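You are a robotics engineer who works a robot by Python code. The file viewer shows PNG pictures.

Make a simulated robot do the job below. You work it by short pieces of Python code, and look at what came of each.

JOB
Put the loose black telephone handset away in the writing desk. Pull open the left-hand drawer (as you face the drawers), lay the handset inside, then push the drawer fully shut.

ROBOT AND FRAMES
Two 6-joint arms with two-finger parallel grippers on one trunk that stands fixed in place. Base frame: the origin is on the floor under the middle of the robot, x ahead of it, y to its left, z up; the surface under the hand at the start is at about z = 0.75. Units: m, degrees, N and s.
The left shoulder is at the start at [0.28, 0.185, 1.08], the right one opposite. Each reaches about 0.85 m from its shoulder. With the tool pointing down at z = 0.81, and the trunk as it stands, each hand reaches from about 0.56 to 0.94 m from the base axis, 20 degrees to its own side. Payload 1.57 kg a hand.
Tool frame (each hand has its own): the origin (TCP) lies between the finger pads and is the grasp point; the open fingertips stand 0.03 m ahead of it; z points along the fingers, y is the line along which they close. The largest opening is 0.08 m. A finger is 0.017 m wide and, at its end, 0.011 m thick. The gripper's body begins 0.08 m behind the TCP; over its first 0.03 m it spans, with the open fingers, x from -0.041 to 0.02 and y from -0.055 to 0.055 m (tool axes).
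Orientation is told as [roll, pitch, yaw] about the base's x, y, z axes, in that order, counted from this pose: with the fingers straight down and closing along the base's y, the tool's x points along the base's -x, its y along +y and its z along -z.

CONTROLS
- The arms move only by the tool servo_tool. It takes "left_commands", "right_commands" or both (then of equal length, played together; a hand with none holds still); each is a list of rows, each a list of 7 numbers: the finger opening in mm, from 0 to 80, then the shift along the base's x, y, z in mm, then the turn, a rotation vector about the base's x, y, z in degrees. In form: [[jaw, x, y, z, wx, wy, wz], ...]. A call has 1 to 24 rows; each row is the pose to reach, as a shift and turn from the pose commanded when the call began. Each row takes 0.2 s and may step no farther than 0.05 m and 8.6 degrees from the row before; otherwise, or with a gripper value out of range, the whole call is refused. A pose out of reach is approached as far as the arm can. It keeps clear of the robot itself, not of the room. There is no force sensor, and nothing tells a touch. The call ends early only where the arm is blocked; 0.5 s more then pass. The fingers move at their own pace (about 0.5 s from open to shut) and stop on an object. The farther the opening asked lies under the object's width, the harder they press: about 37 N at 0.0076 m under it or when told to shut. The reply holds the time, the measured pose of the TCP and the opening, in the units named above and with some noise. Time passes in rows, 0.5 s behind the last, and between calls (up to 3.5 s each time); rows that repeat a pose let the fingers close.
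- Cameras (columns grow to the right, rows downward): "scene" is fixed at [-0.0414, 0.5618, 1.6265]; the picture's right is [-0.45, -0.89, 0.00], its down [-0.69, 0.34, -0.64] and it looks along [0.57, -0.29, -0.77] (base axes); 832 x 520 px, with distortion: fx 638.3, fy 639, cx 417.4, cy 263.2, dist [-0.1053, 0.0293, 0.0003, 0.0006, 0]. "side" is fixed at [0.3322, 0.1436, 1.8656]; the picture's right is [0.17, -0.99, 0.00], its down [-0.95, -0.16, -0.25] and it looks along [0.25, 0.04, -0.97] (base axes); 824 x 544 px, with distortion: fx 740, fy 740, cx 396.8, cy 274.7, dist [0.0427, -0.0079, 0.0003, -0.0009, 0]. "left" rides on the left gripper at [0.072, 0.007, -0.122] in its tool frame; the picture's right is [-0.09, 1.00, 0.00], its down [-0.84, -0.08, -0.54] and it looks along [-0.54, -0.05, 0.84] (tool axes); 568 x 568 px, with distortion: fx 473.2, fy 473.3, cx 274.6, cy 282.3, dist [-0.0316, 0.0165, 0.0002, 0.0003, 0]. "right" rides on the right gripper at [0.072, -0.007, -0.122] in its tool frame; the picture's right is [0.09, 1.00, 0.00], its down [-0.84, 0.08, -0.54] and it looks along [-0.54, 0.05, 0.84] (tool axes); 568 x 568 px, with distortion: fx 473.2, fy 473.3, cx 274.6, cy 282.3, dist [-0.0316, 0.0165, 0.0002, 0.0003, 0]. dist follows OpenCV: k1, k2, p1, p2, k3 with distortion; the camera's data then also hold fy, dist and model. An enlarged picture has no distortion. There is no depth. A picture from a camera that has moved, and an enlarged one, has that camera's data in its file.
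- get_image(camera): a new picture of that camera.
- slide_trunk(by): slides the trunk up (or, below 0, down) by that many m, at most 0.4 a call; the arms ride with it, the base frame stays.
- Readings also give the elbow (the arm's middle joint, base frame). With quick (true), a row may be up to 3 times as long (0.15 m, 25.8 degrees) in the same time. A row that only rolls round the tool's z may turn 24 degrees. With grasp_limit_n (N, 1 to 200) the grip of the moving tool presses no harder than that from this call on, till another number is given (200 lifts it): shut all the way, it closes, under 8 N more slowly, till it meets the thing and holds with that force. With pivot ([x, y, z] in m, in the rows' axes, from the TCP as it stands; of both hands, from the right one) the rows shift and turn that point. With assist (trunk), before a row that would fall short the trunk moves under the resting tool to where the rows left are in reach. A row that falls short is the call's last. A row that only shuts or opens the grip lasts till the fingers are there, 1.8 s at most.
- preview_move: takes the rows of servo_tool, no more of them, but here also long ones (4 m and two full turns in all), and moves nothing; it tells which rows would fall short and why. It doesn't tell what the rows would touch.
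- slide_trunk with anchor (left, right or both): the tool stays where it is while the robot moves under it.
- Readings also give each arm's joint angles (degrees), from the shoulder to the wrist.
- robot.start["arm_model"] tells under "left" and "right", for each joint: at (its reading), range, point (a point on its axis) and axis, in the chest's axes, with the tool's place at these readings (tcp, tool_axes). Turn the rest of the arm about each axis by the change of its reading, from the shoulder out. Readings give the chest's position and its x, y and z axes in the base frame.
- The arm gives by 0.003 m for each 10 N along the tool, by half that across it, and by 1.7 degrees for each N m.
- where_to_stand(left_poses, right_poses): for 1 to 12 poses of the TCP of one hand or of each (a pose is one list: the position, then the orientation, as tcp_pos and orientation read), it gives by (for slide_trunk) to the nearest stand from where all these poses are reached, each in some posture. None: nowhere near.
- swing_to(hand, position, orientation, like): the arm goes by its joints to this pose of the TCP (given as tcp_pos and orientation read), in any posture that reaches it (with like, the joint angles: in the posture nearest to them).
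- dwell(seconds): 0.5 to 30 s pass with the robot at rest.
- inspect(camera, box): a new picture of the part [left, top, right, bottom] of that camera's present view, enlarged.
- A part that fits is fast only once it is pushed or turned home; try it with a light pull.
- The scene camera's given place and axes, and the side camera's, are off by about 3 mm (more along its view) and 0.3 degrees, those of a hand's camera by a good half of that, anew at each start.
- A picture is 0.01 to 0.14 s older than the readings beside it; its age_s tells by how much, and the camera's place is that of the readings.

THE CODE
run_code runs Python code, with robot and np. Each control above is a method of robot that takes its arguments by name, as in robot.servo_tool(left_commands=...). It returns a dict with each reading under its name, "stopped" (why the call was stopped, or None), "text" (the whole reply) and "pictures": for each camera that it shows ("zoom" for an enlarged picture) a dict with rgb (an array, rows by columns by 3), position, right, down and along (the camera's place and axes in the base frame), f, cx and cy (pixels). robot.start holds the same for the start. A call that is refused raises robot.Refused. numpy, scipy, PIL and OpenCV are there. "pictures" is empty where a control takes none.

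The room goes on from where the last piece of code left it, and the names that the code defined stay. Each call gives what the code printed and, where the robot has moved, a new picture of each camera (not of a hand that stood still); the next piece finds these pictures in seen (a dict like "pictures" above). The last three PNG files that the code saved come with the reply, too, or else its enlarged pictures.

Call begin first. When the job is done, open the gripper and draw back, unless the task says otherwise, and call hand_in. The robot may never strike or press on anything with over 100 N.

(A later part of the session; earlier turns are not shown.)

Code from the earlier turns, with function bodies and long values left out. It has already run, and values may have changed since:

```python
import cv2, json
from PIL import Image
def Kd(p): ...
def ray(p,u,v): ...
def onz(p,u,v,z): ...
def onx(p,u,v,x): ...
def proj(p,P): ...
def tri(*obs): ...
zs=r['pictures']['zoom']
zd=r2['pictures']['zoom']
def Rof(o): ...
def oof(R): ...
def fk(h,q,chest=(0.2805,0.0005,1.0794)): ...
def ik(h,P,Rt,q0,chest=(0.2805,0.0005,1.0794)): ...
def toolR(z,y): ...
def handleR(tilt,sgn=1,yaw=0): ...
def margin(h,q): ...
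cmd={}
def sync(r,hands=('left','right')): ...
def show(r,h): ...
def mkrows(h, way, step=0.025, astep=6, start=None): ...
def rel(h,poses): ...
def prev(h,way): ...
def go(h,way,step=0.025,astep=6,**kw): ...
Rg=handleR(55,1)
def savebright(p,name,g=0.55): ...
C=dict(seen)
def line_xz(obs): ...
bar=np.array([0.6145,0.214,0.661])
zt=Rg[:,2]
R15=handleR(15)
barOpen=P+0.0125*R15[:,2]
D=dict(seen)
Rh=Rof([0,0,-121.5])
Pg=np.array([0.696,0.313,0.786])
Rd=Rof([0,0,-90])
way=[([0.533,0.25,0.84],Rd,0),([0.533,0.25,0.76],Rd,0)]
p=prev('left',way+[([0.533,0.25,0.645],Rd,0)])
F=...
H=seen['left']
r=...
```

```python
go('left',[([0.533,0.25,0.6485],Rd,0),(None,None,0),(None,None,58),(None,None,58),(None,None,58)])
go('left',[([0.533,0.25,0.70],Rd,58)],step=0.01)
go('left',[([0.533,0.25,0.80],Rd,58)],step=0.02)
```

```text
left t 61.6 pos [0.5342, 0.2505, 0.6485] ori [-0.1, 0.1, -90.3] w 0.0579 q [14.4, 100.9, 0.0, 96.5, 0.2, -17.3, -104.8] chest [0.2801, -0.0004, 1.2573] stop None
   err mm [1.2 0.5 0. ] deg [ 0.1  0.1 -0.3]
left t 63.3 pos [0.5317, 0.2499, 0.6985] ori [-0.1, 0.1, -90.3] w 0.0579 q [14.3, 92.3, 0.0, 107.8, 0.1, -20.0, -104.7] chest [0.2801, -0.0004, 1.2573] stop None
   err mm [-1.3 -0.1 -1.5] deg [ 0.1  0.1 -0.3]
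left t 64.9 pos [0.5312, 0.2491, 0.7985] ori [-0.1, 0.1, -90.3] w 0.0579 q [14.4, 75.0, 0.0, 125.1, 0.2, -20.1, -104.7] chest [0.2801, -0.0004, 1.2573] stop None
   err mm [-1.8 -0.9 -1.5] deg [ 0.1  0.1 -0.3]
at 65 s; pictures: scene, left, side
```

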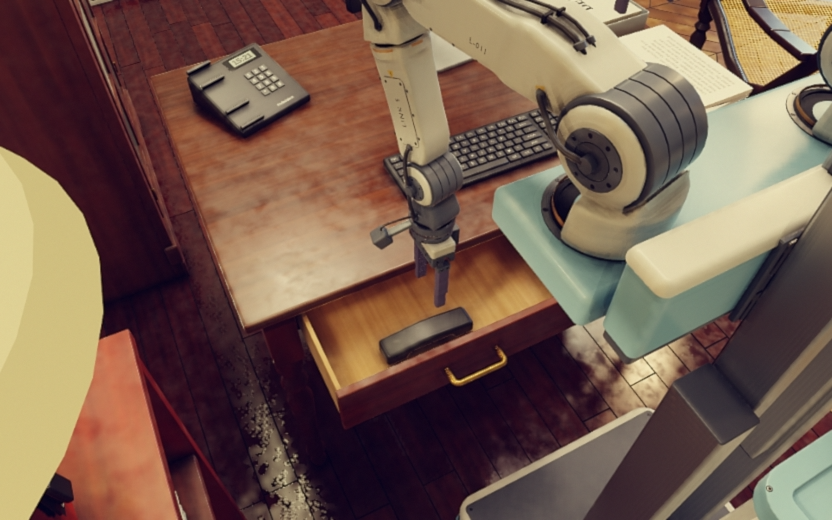

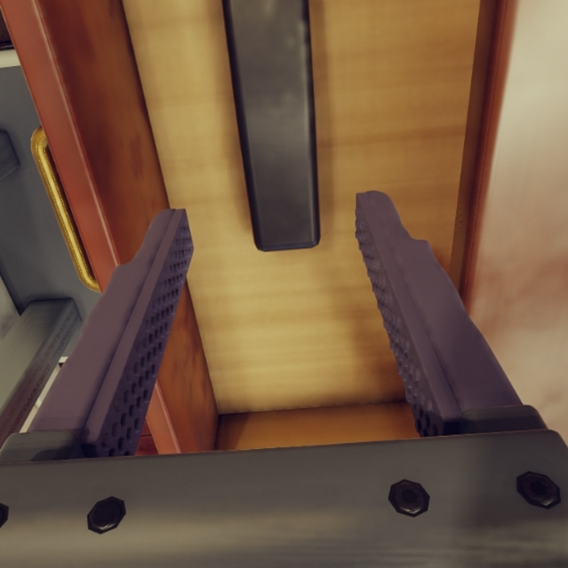

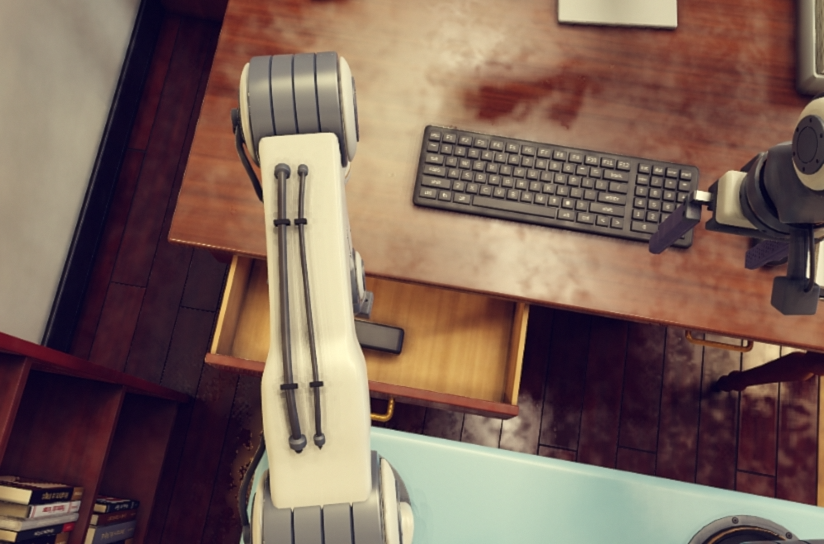

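```python
Pb=np.array([0.3995,0.2145,0.673])
way=[([0.41,0.22,0.79],handleR(5),22),(Pb-0.06*R15[:,2],R15,22)]
p=prev('left',way)
if 'short' not in p['text']:
    go('left',way,step=0.02,astep=4)
    go('left',[(Pb-0.025*R15[:,2],R15,22)],step=0.008,grasp_limit_n=200)
    p=robot.get_image(camera='left')['pictures']['left']
    print(proj(p,[barOpen,barOpen+[0,0.04,0],barOpen-[0,0.04,0]]))
```

```text
every row is in reach
left t 67.9 pos [0.383, 0.2159, 0.7303] ori [15.1, 0.3, -90.0] w 0.0216 q [33.1, 110.2, 0.0, 132.6, -8.2, -75.8, -120.2] chest [0.2801, -0.0004, 1.2574] stop None
   err mm [-1.   1.4 -0.7] deg [ 0.3 -0.1 -0. ]
left t 69.5 pos [0.3902, 0.2128, 0.697] ori [15.1, 0.3, -90.0] w 0.0216 q [27.7, 112.8, 0.0, 125.4, -7.1, -71.9, -114.7] chest [0.2801, -0.0004, 1.2574] stop None
   err mm [-2.8 -1.7 -0.1] deg [ 0.3 -0.1 -0. ]
[[273.1892 207.8552]
 [261.3414  93.2212]
 [282.4827 297.8094]]
at 69 s; pictures: scene, left, side
```

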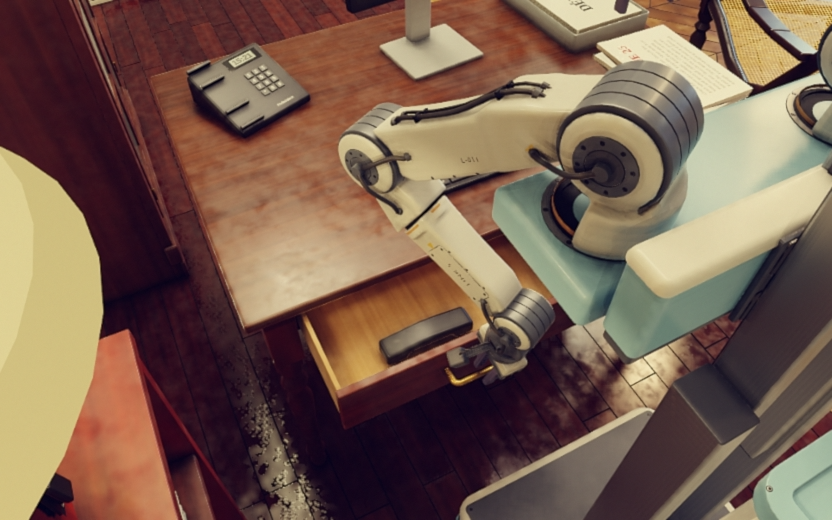

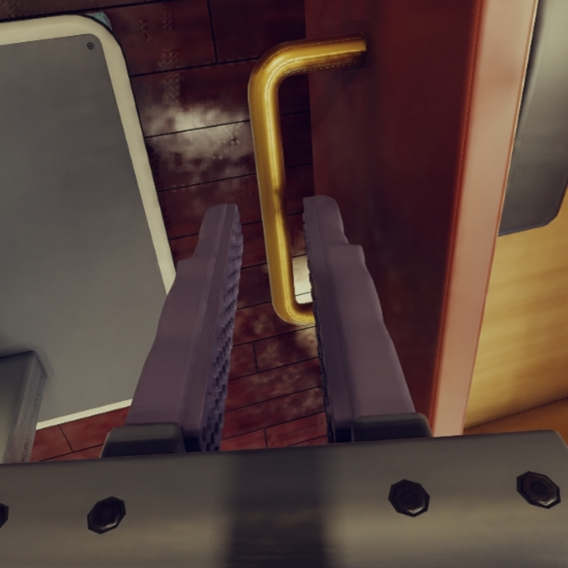

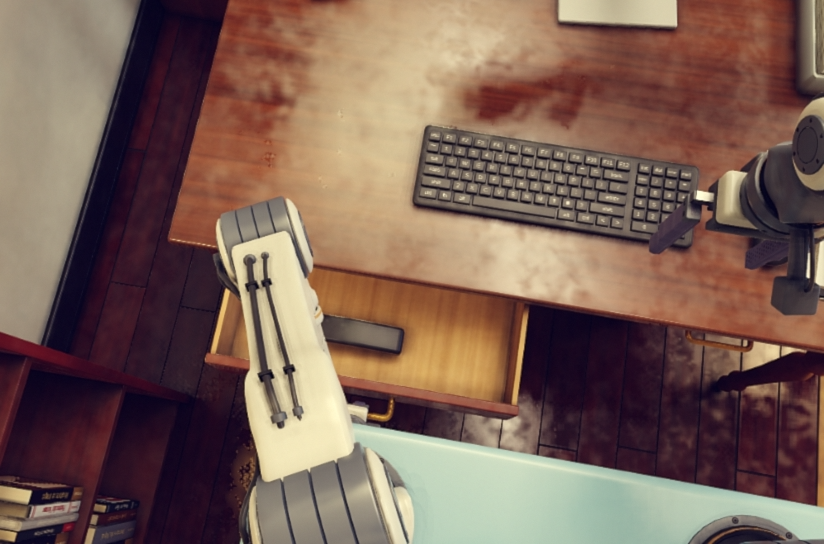

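```python
go('left',[(Pb+[0.001,0,0],R15,22),(None,None,22)],step=0.007)
r=go('left',[(None,None,0),(None,None,0),(None,None,0)])
for d in [0.03,0.07,0.105,0.135]:
    r=go('left',[(Pb+[d,0,0],None,0)],step=0.007)
    e=np.array(r['left_tcp_pos'])-cmd['left'][0]
    if r['stopped'] or abs(e[0])>0.008 or r['left_gripper_width']<0.007 or r['left_gripper_width']>0.012: print('halt');break
```

```text
left t 70.7 pos [0.4001, 0.2142, 0.6728] ori [15.1, 0.3, -90.0] w 0.0216 q [24.6, 114.5, 0.0, 119.8, -6.4, -68.4, -111.5] chest [0.2801, -0.0003, 1.2574] stop None
   err mm [-0.4 -0.3 -0.2] deg [ 0.3 -0.1 -0. ]
left t 71.6 pos [0.3997, 0.2141, 0.6725] ori [14.7, -0.2, -89.8] w 0.0098 q [25.3, 114.4, 0.0, 119.8, -6.8, -67.6, -111.7] chest [0.2801, -0.0005, 1.2573] stop None
   err mm [-0.8 -0.4 -0.5] deg [-0.2  0.3  0.2]
left t 73.3 pos [0.4277, 0.2143, 0.6735] ori [14.4, -0.3, -89.5] w 0.0098 q [18.0, 110.8, 0.0, 118.5, -5.1, -62.9, -104.6] chest [0.2799, -0.0003, 1.2574] stop None
   err mm [-1.8 -0.2  0.5] deg [-0.3  0.6  0.5]
left t 75.1 pos [0.464, 0.2151, 0.6738] ori [14.4, -0.2, -89.5] w 0.0098 q [13.0, 106.8, 0.0, 116.0, -3.9, -56.8, -99.9] chest [0.2799, -0.0005, 1.2574] stop None
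   err mm [-5.5  0.6  0.8] deg [-0.2  0.6  0.5]
left t 76.6 pos [0.4996, 0.2138, 0.6736] ori [14.4, -0.2, -89.5] w 0.0098 q [10.2, 103.5, 0.0, 112.8, -3.3, -50.4, -97.3] chest [0.2798, -0.0004, 1.2574] stop None
   err mm [-4.9 -0.7  0.6] deg [-0.2  0.6  0.5]
left t 78.0 pos [0.5295, 0.2148, 0.6745] ori [14.3, -0.1, -89.5] w 0.0098 q [8.6, 101.2, 0.0, 109.6, -3.0, -45.0, -95.7] chest [0.2798, -0.0004, 1.2574] stop None
   err mm [-5.   0.3  1.5] deg [-0.1  0.7  0.5]
at 78 s; pictures: scene, left, side
```

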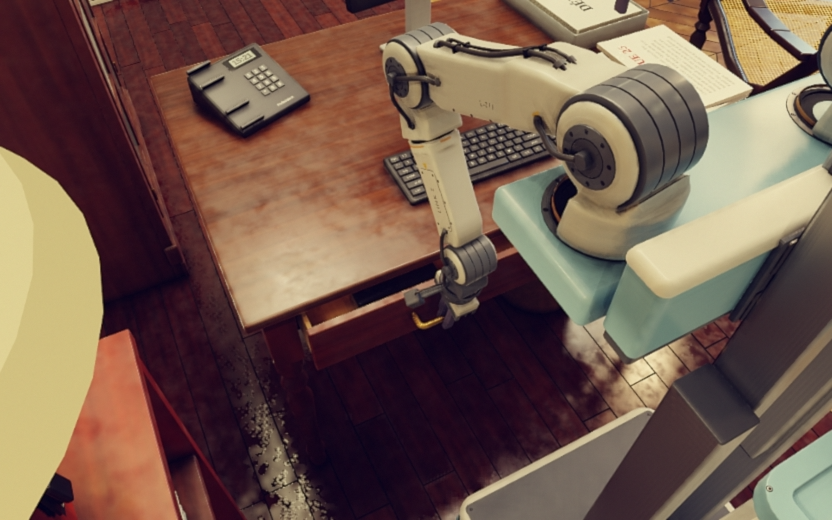

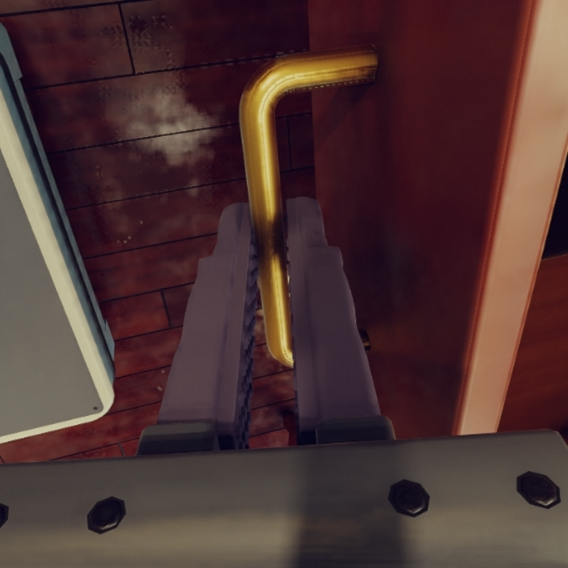

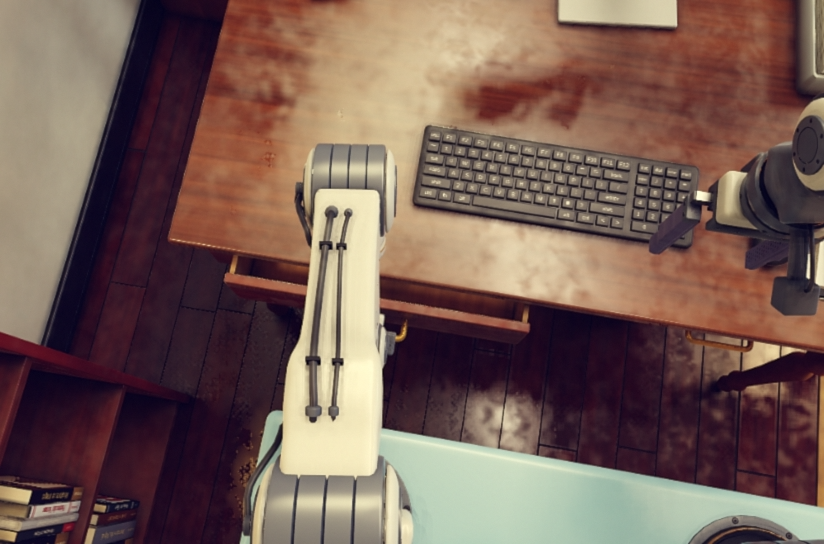

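```python
bar2=np.array([0.5335,0.214,0.661])
go('left',[(np.array([0.531,0.2145,0.6735]),None,0),(None,None,22),(None,None,22)])
way=[]
for t in [21,27,34,41,48,55]:
    R=handleR(t);way.append((bar2-0.0135*R[:,2],R,22))
p=prev('left',way)
if 'short' not in p['text']: go('left',way,astep=4)
```

```text
left t 78.9 pos [0.5317, 0.2138, 0.6721] ori [15.1, 0.0, -89.9] w 0.0216 q [8.4, 101.6, 0.0, 109.5, -2.9, -45.9, -96.1] chest [0.2801, -0.0004, 1.2573] stop None
   err mm [ 0.7 -0.7 -1.4] deg [ 0.  -0.1  0.1]
every row is in reach
left t 81.8 pos [0.5222, 0.2145, 0.6679] ori [54.8, 0.0, -90.1] w 0.0216 q [26.6, 126.8, 0.0, 97.0, -21.5, -95.1, -108.2] chest [0.2801, -0.0004, 1.2574] stop None
   err mm [-0.2  0.5 -0.8] deg [ 0.   0.2 -0.1]
at 82 s; pictures: scene, left, side
```

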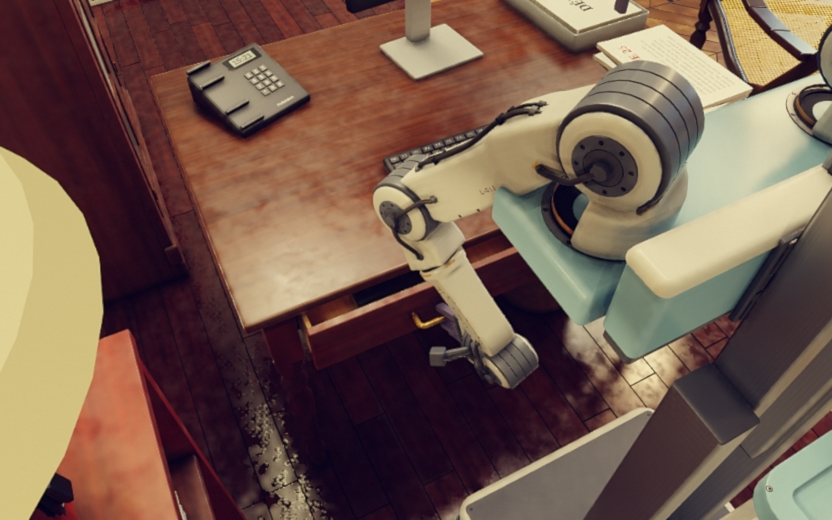

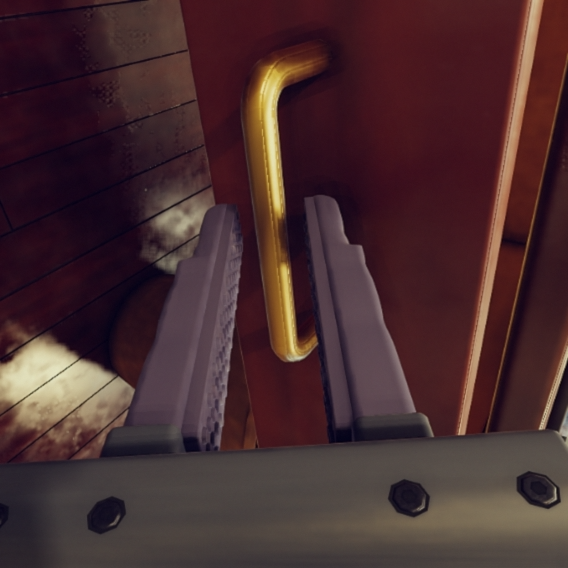

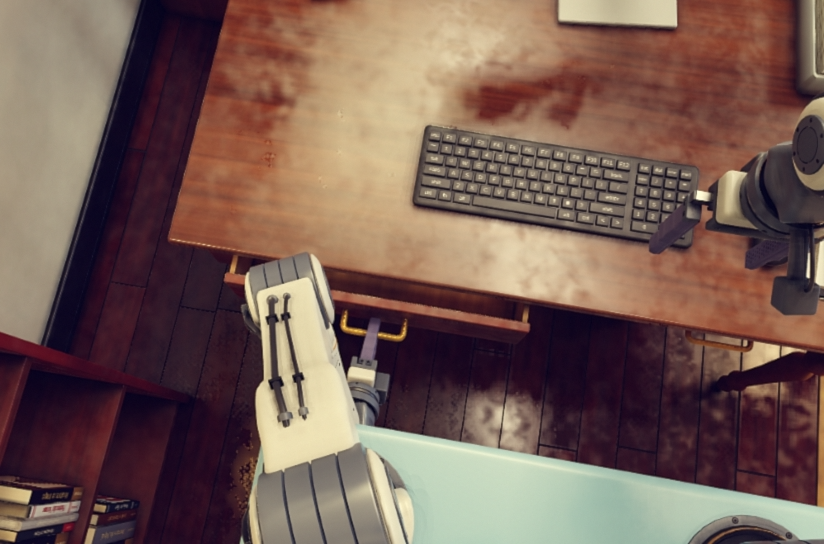

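```python
r=go('left',[(None,None,0),(None,None,0),(None,None,0)])
y_,z_=0.214,0.6685
for x in [0.56,0.595]:
    r=go('left',[([x,y_,z_],None,0)],step=0.006)
for x in [0.601,0.604,0.606,0.608,0.610,0.612]:
    r=go('left',[([x,y_,z_],None,0),(None,None,0)],step=0.003)
    q=r['left_joint angles']
    print('   fk x',fk('left',np.array(q),np.array(r['chest position']))[0])
    if x-r['left_tcp_pos'][0]>0.007: print('home');break
```

```text
left t 82.8 pos [0.5226, 0.2146, 0.6684] ori [55.2, 0.0, -90.0] w 0.0098 q [26.5, 126.9, 0.0, 96.9, -21.6, -95.4, -107.9] chest [0.28, -0.0003, 1.2574] stop None
   err mm [ 0.2  0.6 -0.3] deg [ 0.  -0.2  0. ]
left t 84.7 pos [0.5558, 0.2146, 0.6691] ori [54.8, -0.3, -89.6] w 0.0098 q [17.2, 123.6, 0.0, 95.7, -13.8, -92.7, -100.4] chest [0.2798, -0.0003, 1.2574] stop None
   err mm [-4.2  0.6  0.6] deg [-0.3  0.2  0.4]
left t 86.4 pos [0.5905, 0.2131, 0.6688] ori [54.8, -0.3, -89.7] w 0.0098 q [12.9, 120.7, 0.0, 93.4, -10.4, -88.1, -96.8] chest [0.2797, -0.0005, 1.2575] stop None
   err mm [-4.5 -0.9  0.3] deg [-0.3  0.2  0.3]
left t 87.2 pos [0.5974, 0.2132, 0.6685] ori [54.9, -0.3, -89.7] w 0.0098 q [12.4, 120.3, 0.0, 92.9, -10.1, -87.3, -96.4] chest [0.2797, -0.0005, 1.2574] stop None
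   err mm [-3.6 -0.8  0. ] deg [-0.3  0.1  0.3]
   fk x [0.596  0.2136 0.6678]
left t 87.9 pos [0.599, 0.2143, 0.6706] ori [54.9, -0.3, -89.7] w 0.0098 q [12.0, 120.1, 0.0, 92.6, -9.8, -86.9, -96.2] chest [0.2797, -0.0004, 1.2574] stop None
   err mm [-5.   0.3  2.1] deg [-0.3  0.1  0.3]
   fk x [0.5993 0.2134 0.6678]
left t 88.6 pos [0.6004, 0.2145, 0.6697] ori [54.9, -0.3, -89.7] w 0.0098 q [11.9, 119.9, 0.0, 92.5, -9.6, -86.7, -96.0] chest [0.2798, -0.0003, 1.2574] stop None
   err mm [-5.6  0.5  1.2] deg [-0.3  0.1  0.3]
   fk x [0.6016 0.2142 0.6683]
left t 89.1 pos [0.6004, 0.2145, 0.6697] ori [54.8, -0.3, -89.7] w 0.0098 q [11.9, 119.9, 0.0, 92.5, -9.6, -86.5, -96.0] chest [0.2796, -0.0004, 1.2575] stop None
   err mm [-7.6  0.5  1.2] deg [-0.3  0.2  0.3]
   fk x [0.601  0.214  0.6678]
home
at 89 s; pictures: scene, left, side
```

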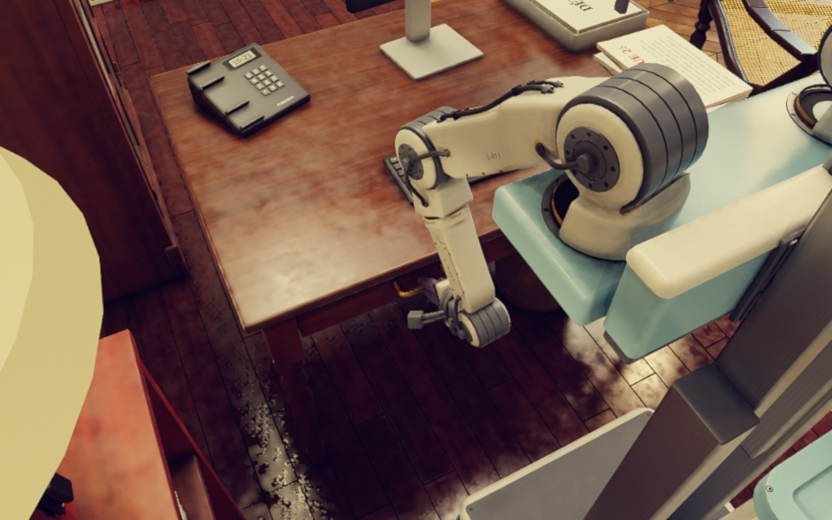

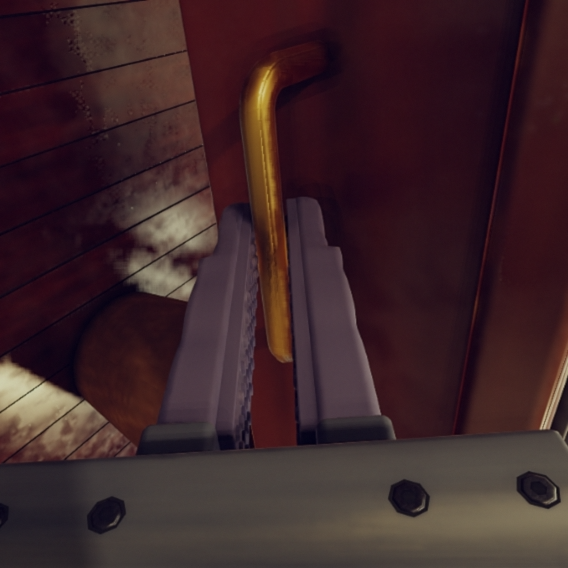

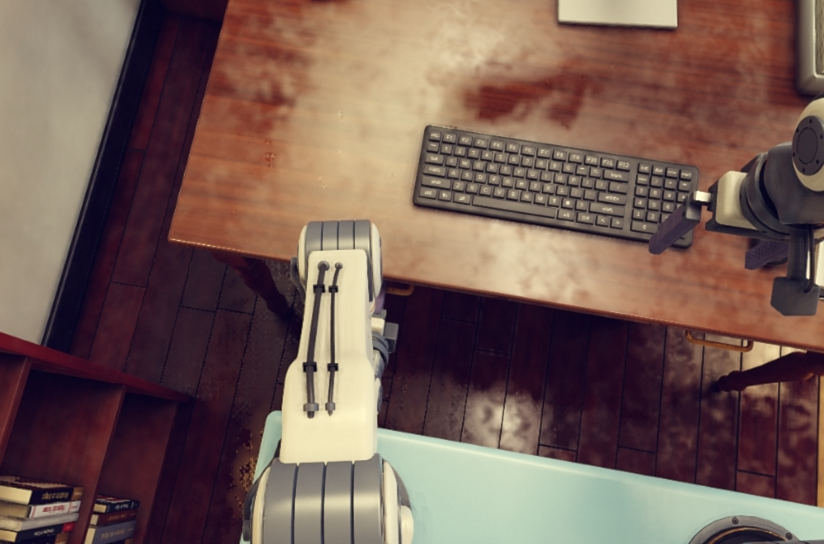

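```python
go('left',[([0.6045,y_,z_],None,0),(None,None,24),(None,None,24),(None,None,24)])
go('left',[(bar-0.05*zt,Rg,24),([0.54,0.218,0.724],Rg,24),(None,None,40)],step=0.01)
Cn=robot.get_image(camera='left')['pictures']['left']
way=[([0.50,0.25,0.79],handleR(20),80),([0.48,0.36,0.90],Rof([0,0,-45]),80)]
p=prev('left',way)
if 'short' not in p['text']: go('left',way)
zdn=robot.inspect(camera='side',box=[230,130,490,330])['pictures']['zoom']
zsn=robot.inspect(camera='scene',box=[230,180,530,380])['pictures']['zoom']
Image.fromarray(np.hstack([C['left']['rgb'],Cn['rgb']])).save('cmp_left.png')
a=zd['rgb'][360:480,350:600];b=zdn['rgb'][360:480,350:600]
Image.fromarray(cv2.resize(np.vstack([a,b]),None,fx=3,fy=3,interpolation=cv2.INTER_CUBIC)).save('cmp_side.png')
Image.fromarray(np.vstack([zs['rgb'],zsn['rgb']])).save('cmp_scene.png')
def shift(a,b,box):
    l,t,r_,bt=box
    ga=cv2.cvtColor(a,cv2.COLOR_RGB2GRAY).astype(np.float32);gb=cv2.cvtColor(b,cv2.COLOR_RGB2GRAY).astype(np.float32)
    m=cv2.matchTemplate(gb[t-10:bt+10,l-10:r_+10],ga[t:bt,l:r_],cv2.TM_CCOEFF_NORMED)
    i=np.unravel_index(m.argmax(),m.shape);return i[1]-10,i[0]-10,m.max()
print('side handle shift px',shift(zd['rgb'],zdn['rgb'],(470,420,570,458)))
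print('scene handle shift px',shift(zs['rgb'],zsn['rgb'],(460,240,605,310)))
```

```text
left t 90.2 pos [0.6039, 0.2145, 0.6686] ori [54.9, 0.2, -89.8] w 0.024 q [11.3, 119.8, 0.0, 92.2, -8.9, -86.5, -96.0] chest [0.2801, -0.0004, 1.2573] stop None
   err mm [-0.6  0.5  0.1] deg [0.2 0.1 0.2]
left t 92.6 pos [0.5406, 0.2183, 0.7246] ori [55.2, 0.1, -89.7] w 0.04 q [22.5, 117.7, 0.0, 110.4, -18.4, -100.6, -106.7] chest [0.2801, -0.0004, 1.2573] stop None
   err mm [0.6 0.3 0.6] deg [ 0.1 -0.2  0.3]
every row is in reach
left t 96.2 pos [0.4804, 0.357, 0.9023] ori [0.0, -0.2, -45.0] w 0.08 q [40.9, 54.8, 0.0, 136.7, -0.9, -11.6, -84.9] chest [0.2801, -0.0003, 1.2573] stop None
   err mm [ 0.4 -3.   2.3] deg [-0.1 -0.1  0. ]
side handle shift px (np.int64(0), np.int64(0), np.float32(0.9969022))
scene handle shift px (np.int64(0), np.int64(0), np.float32(0.58925307))
at 96 s; pictures: scene, left, side, cmp_left.png, cmp_side.png, cmp_scene.png
```

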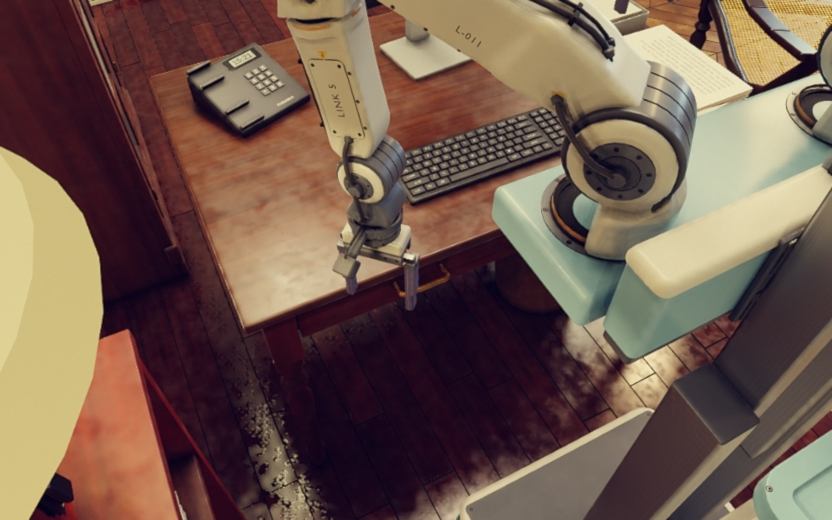

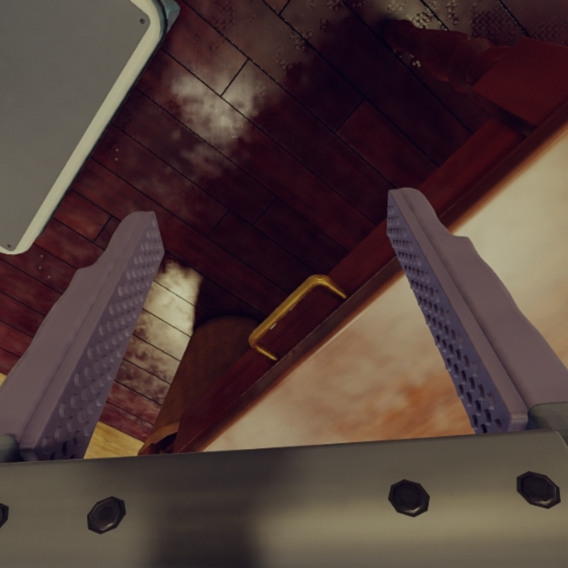

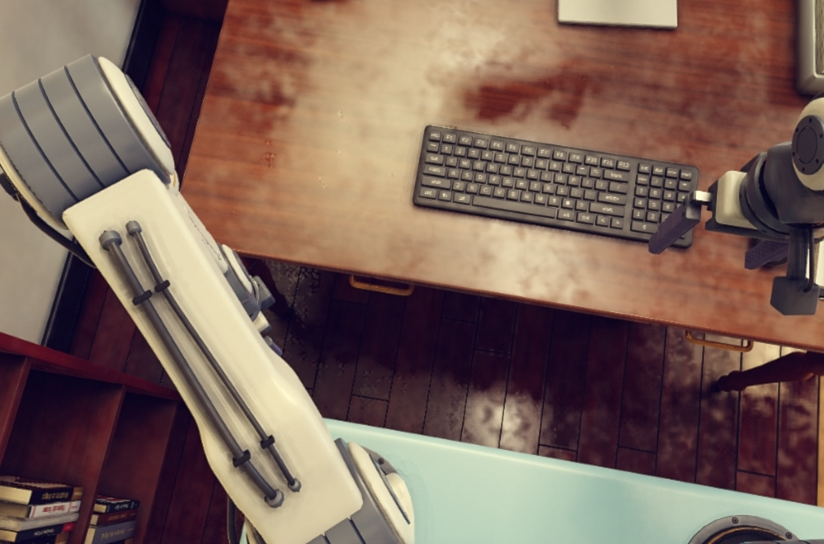

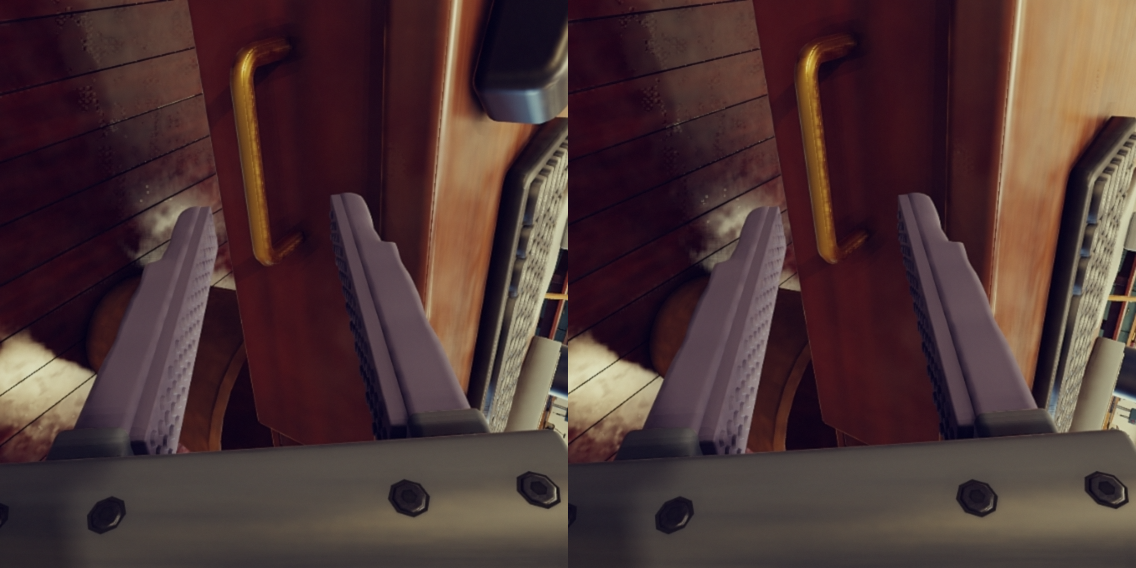

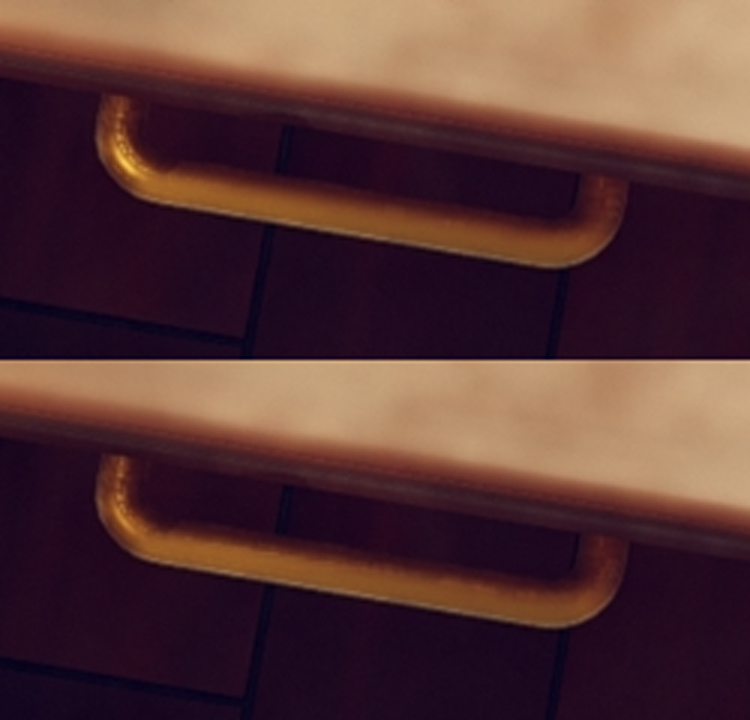

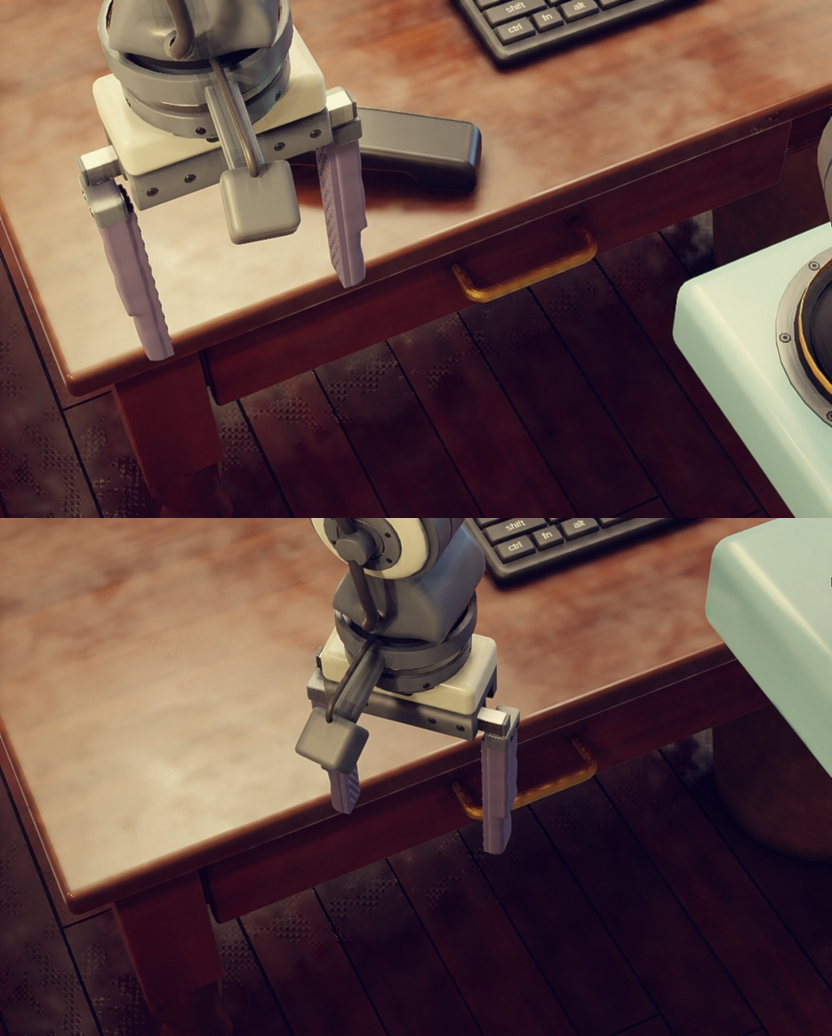

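Request:
hand_in()

```text
Handed in.
```

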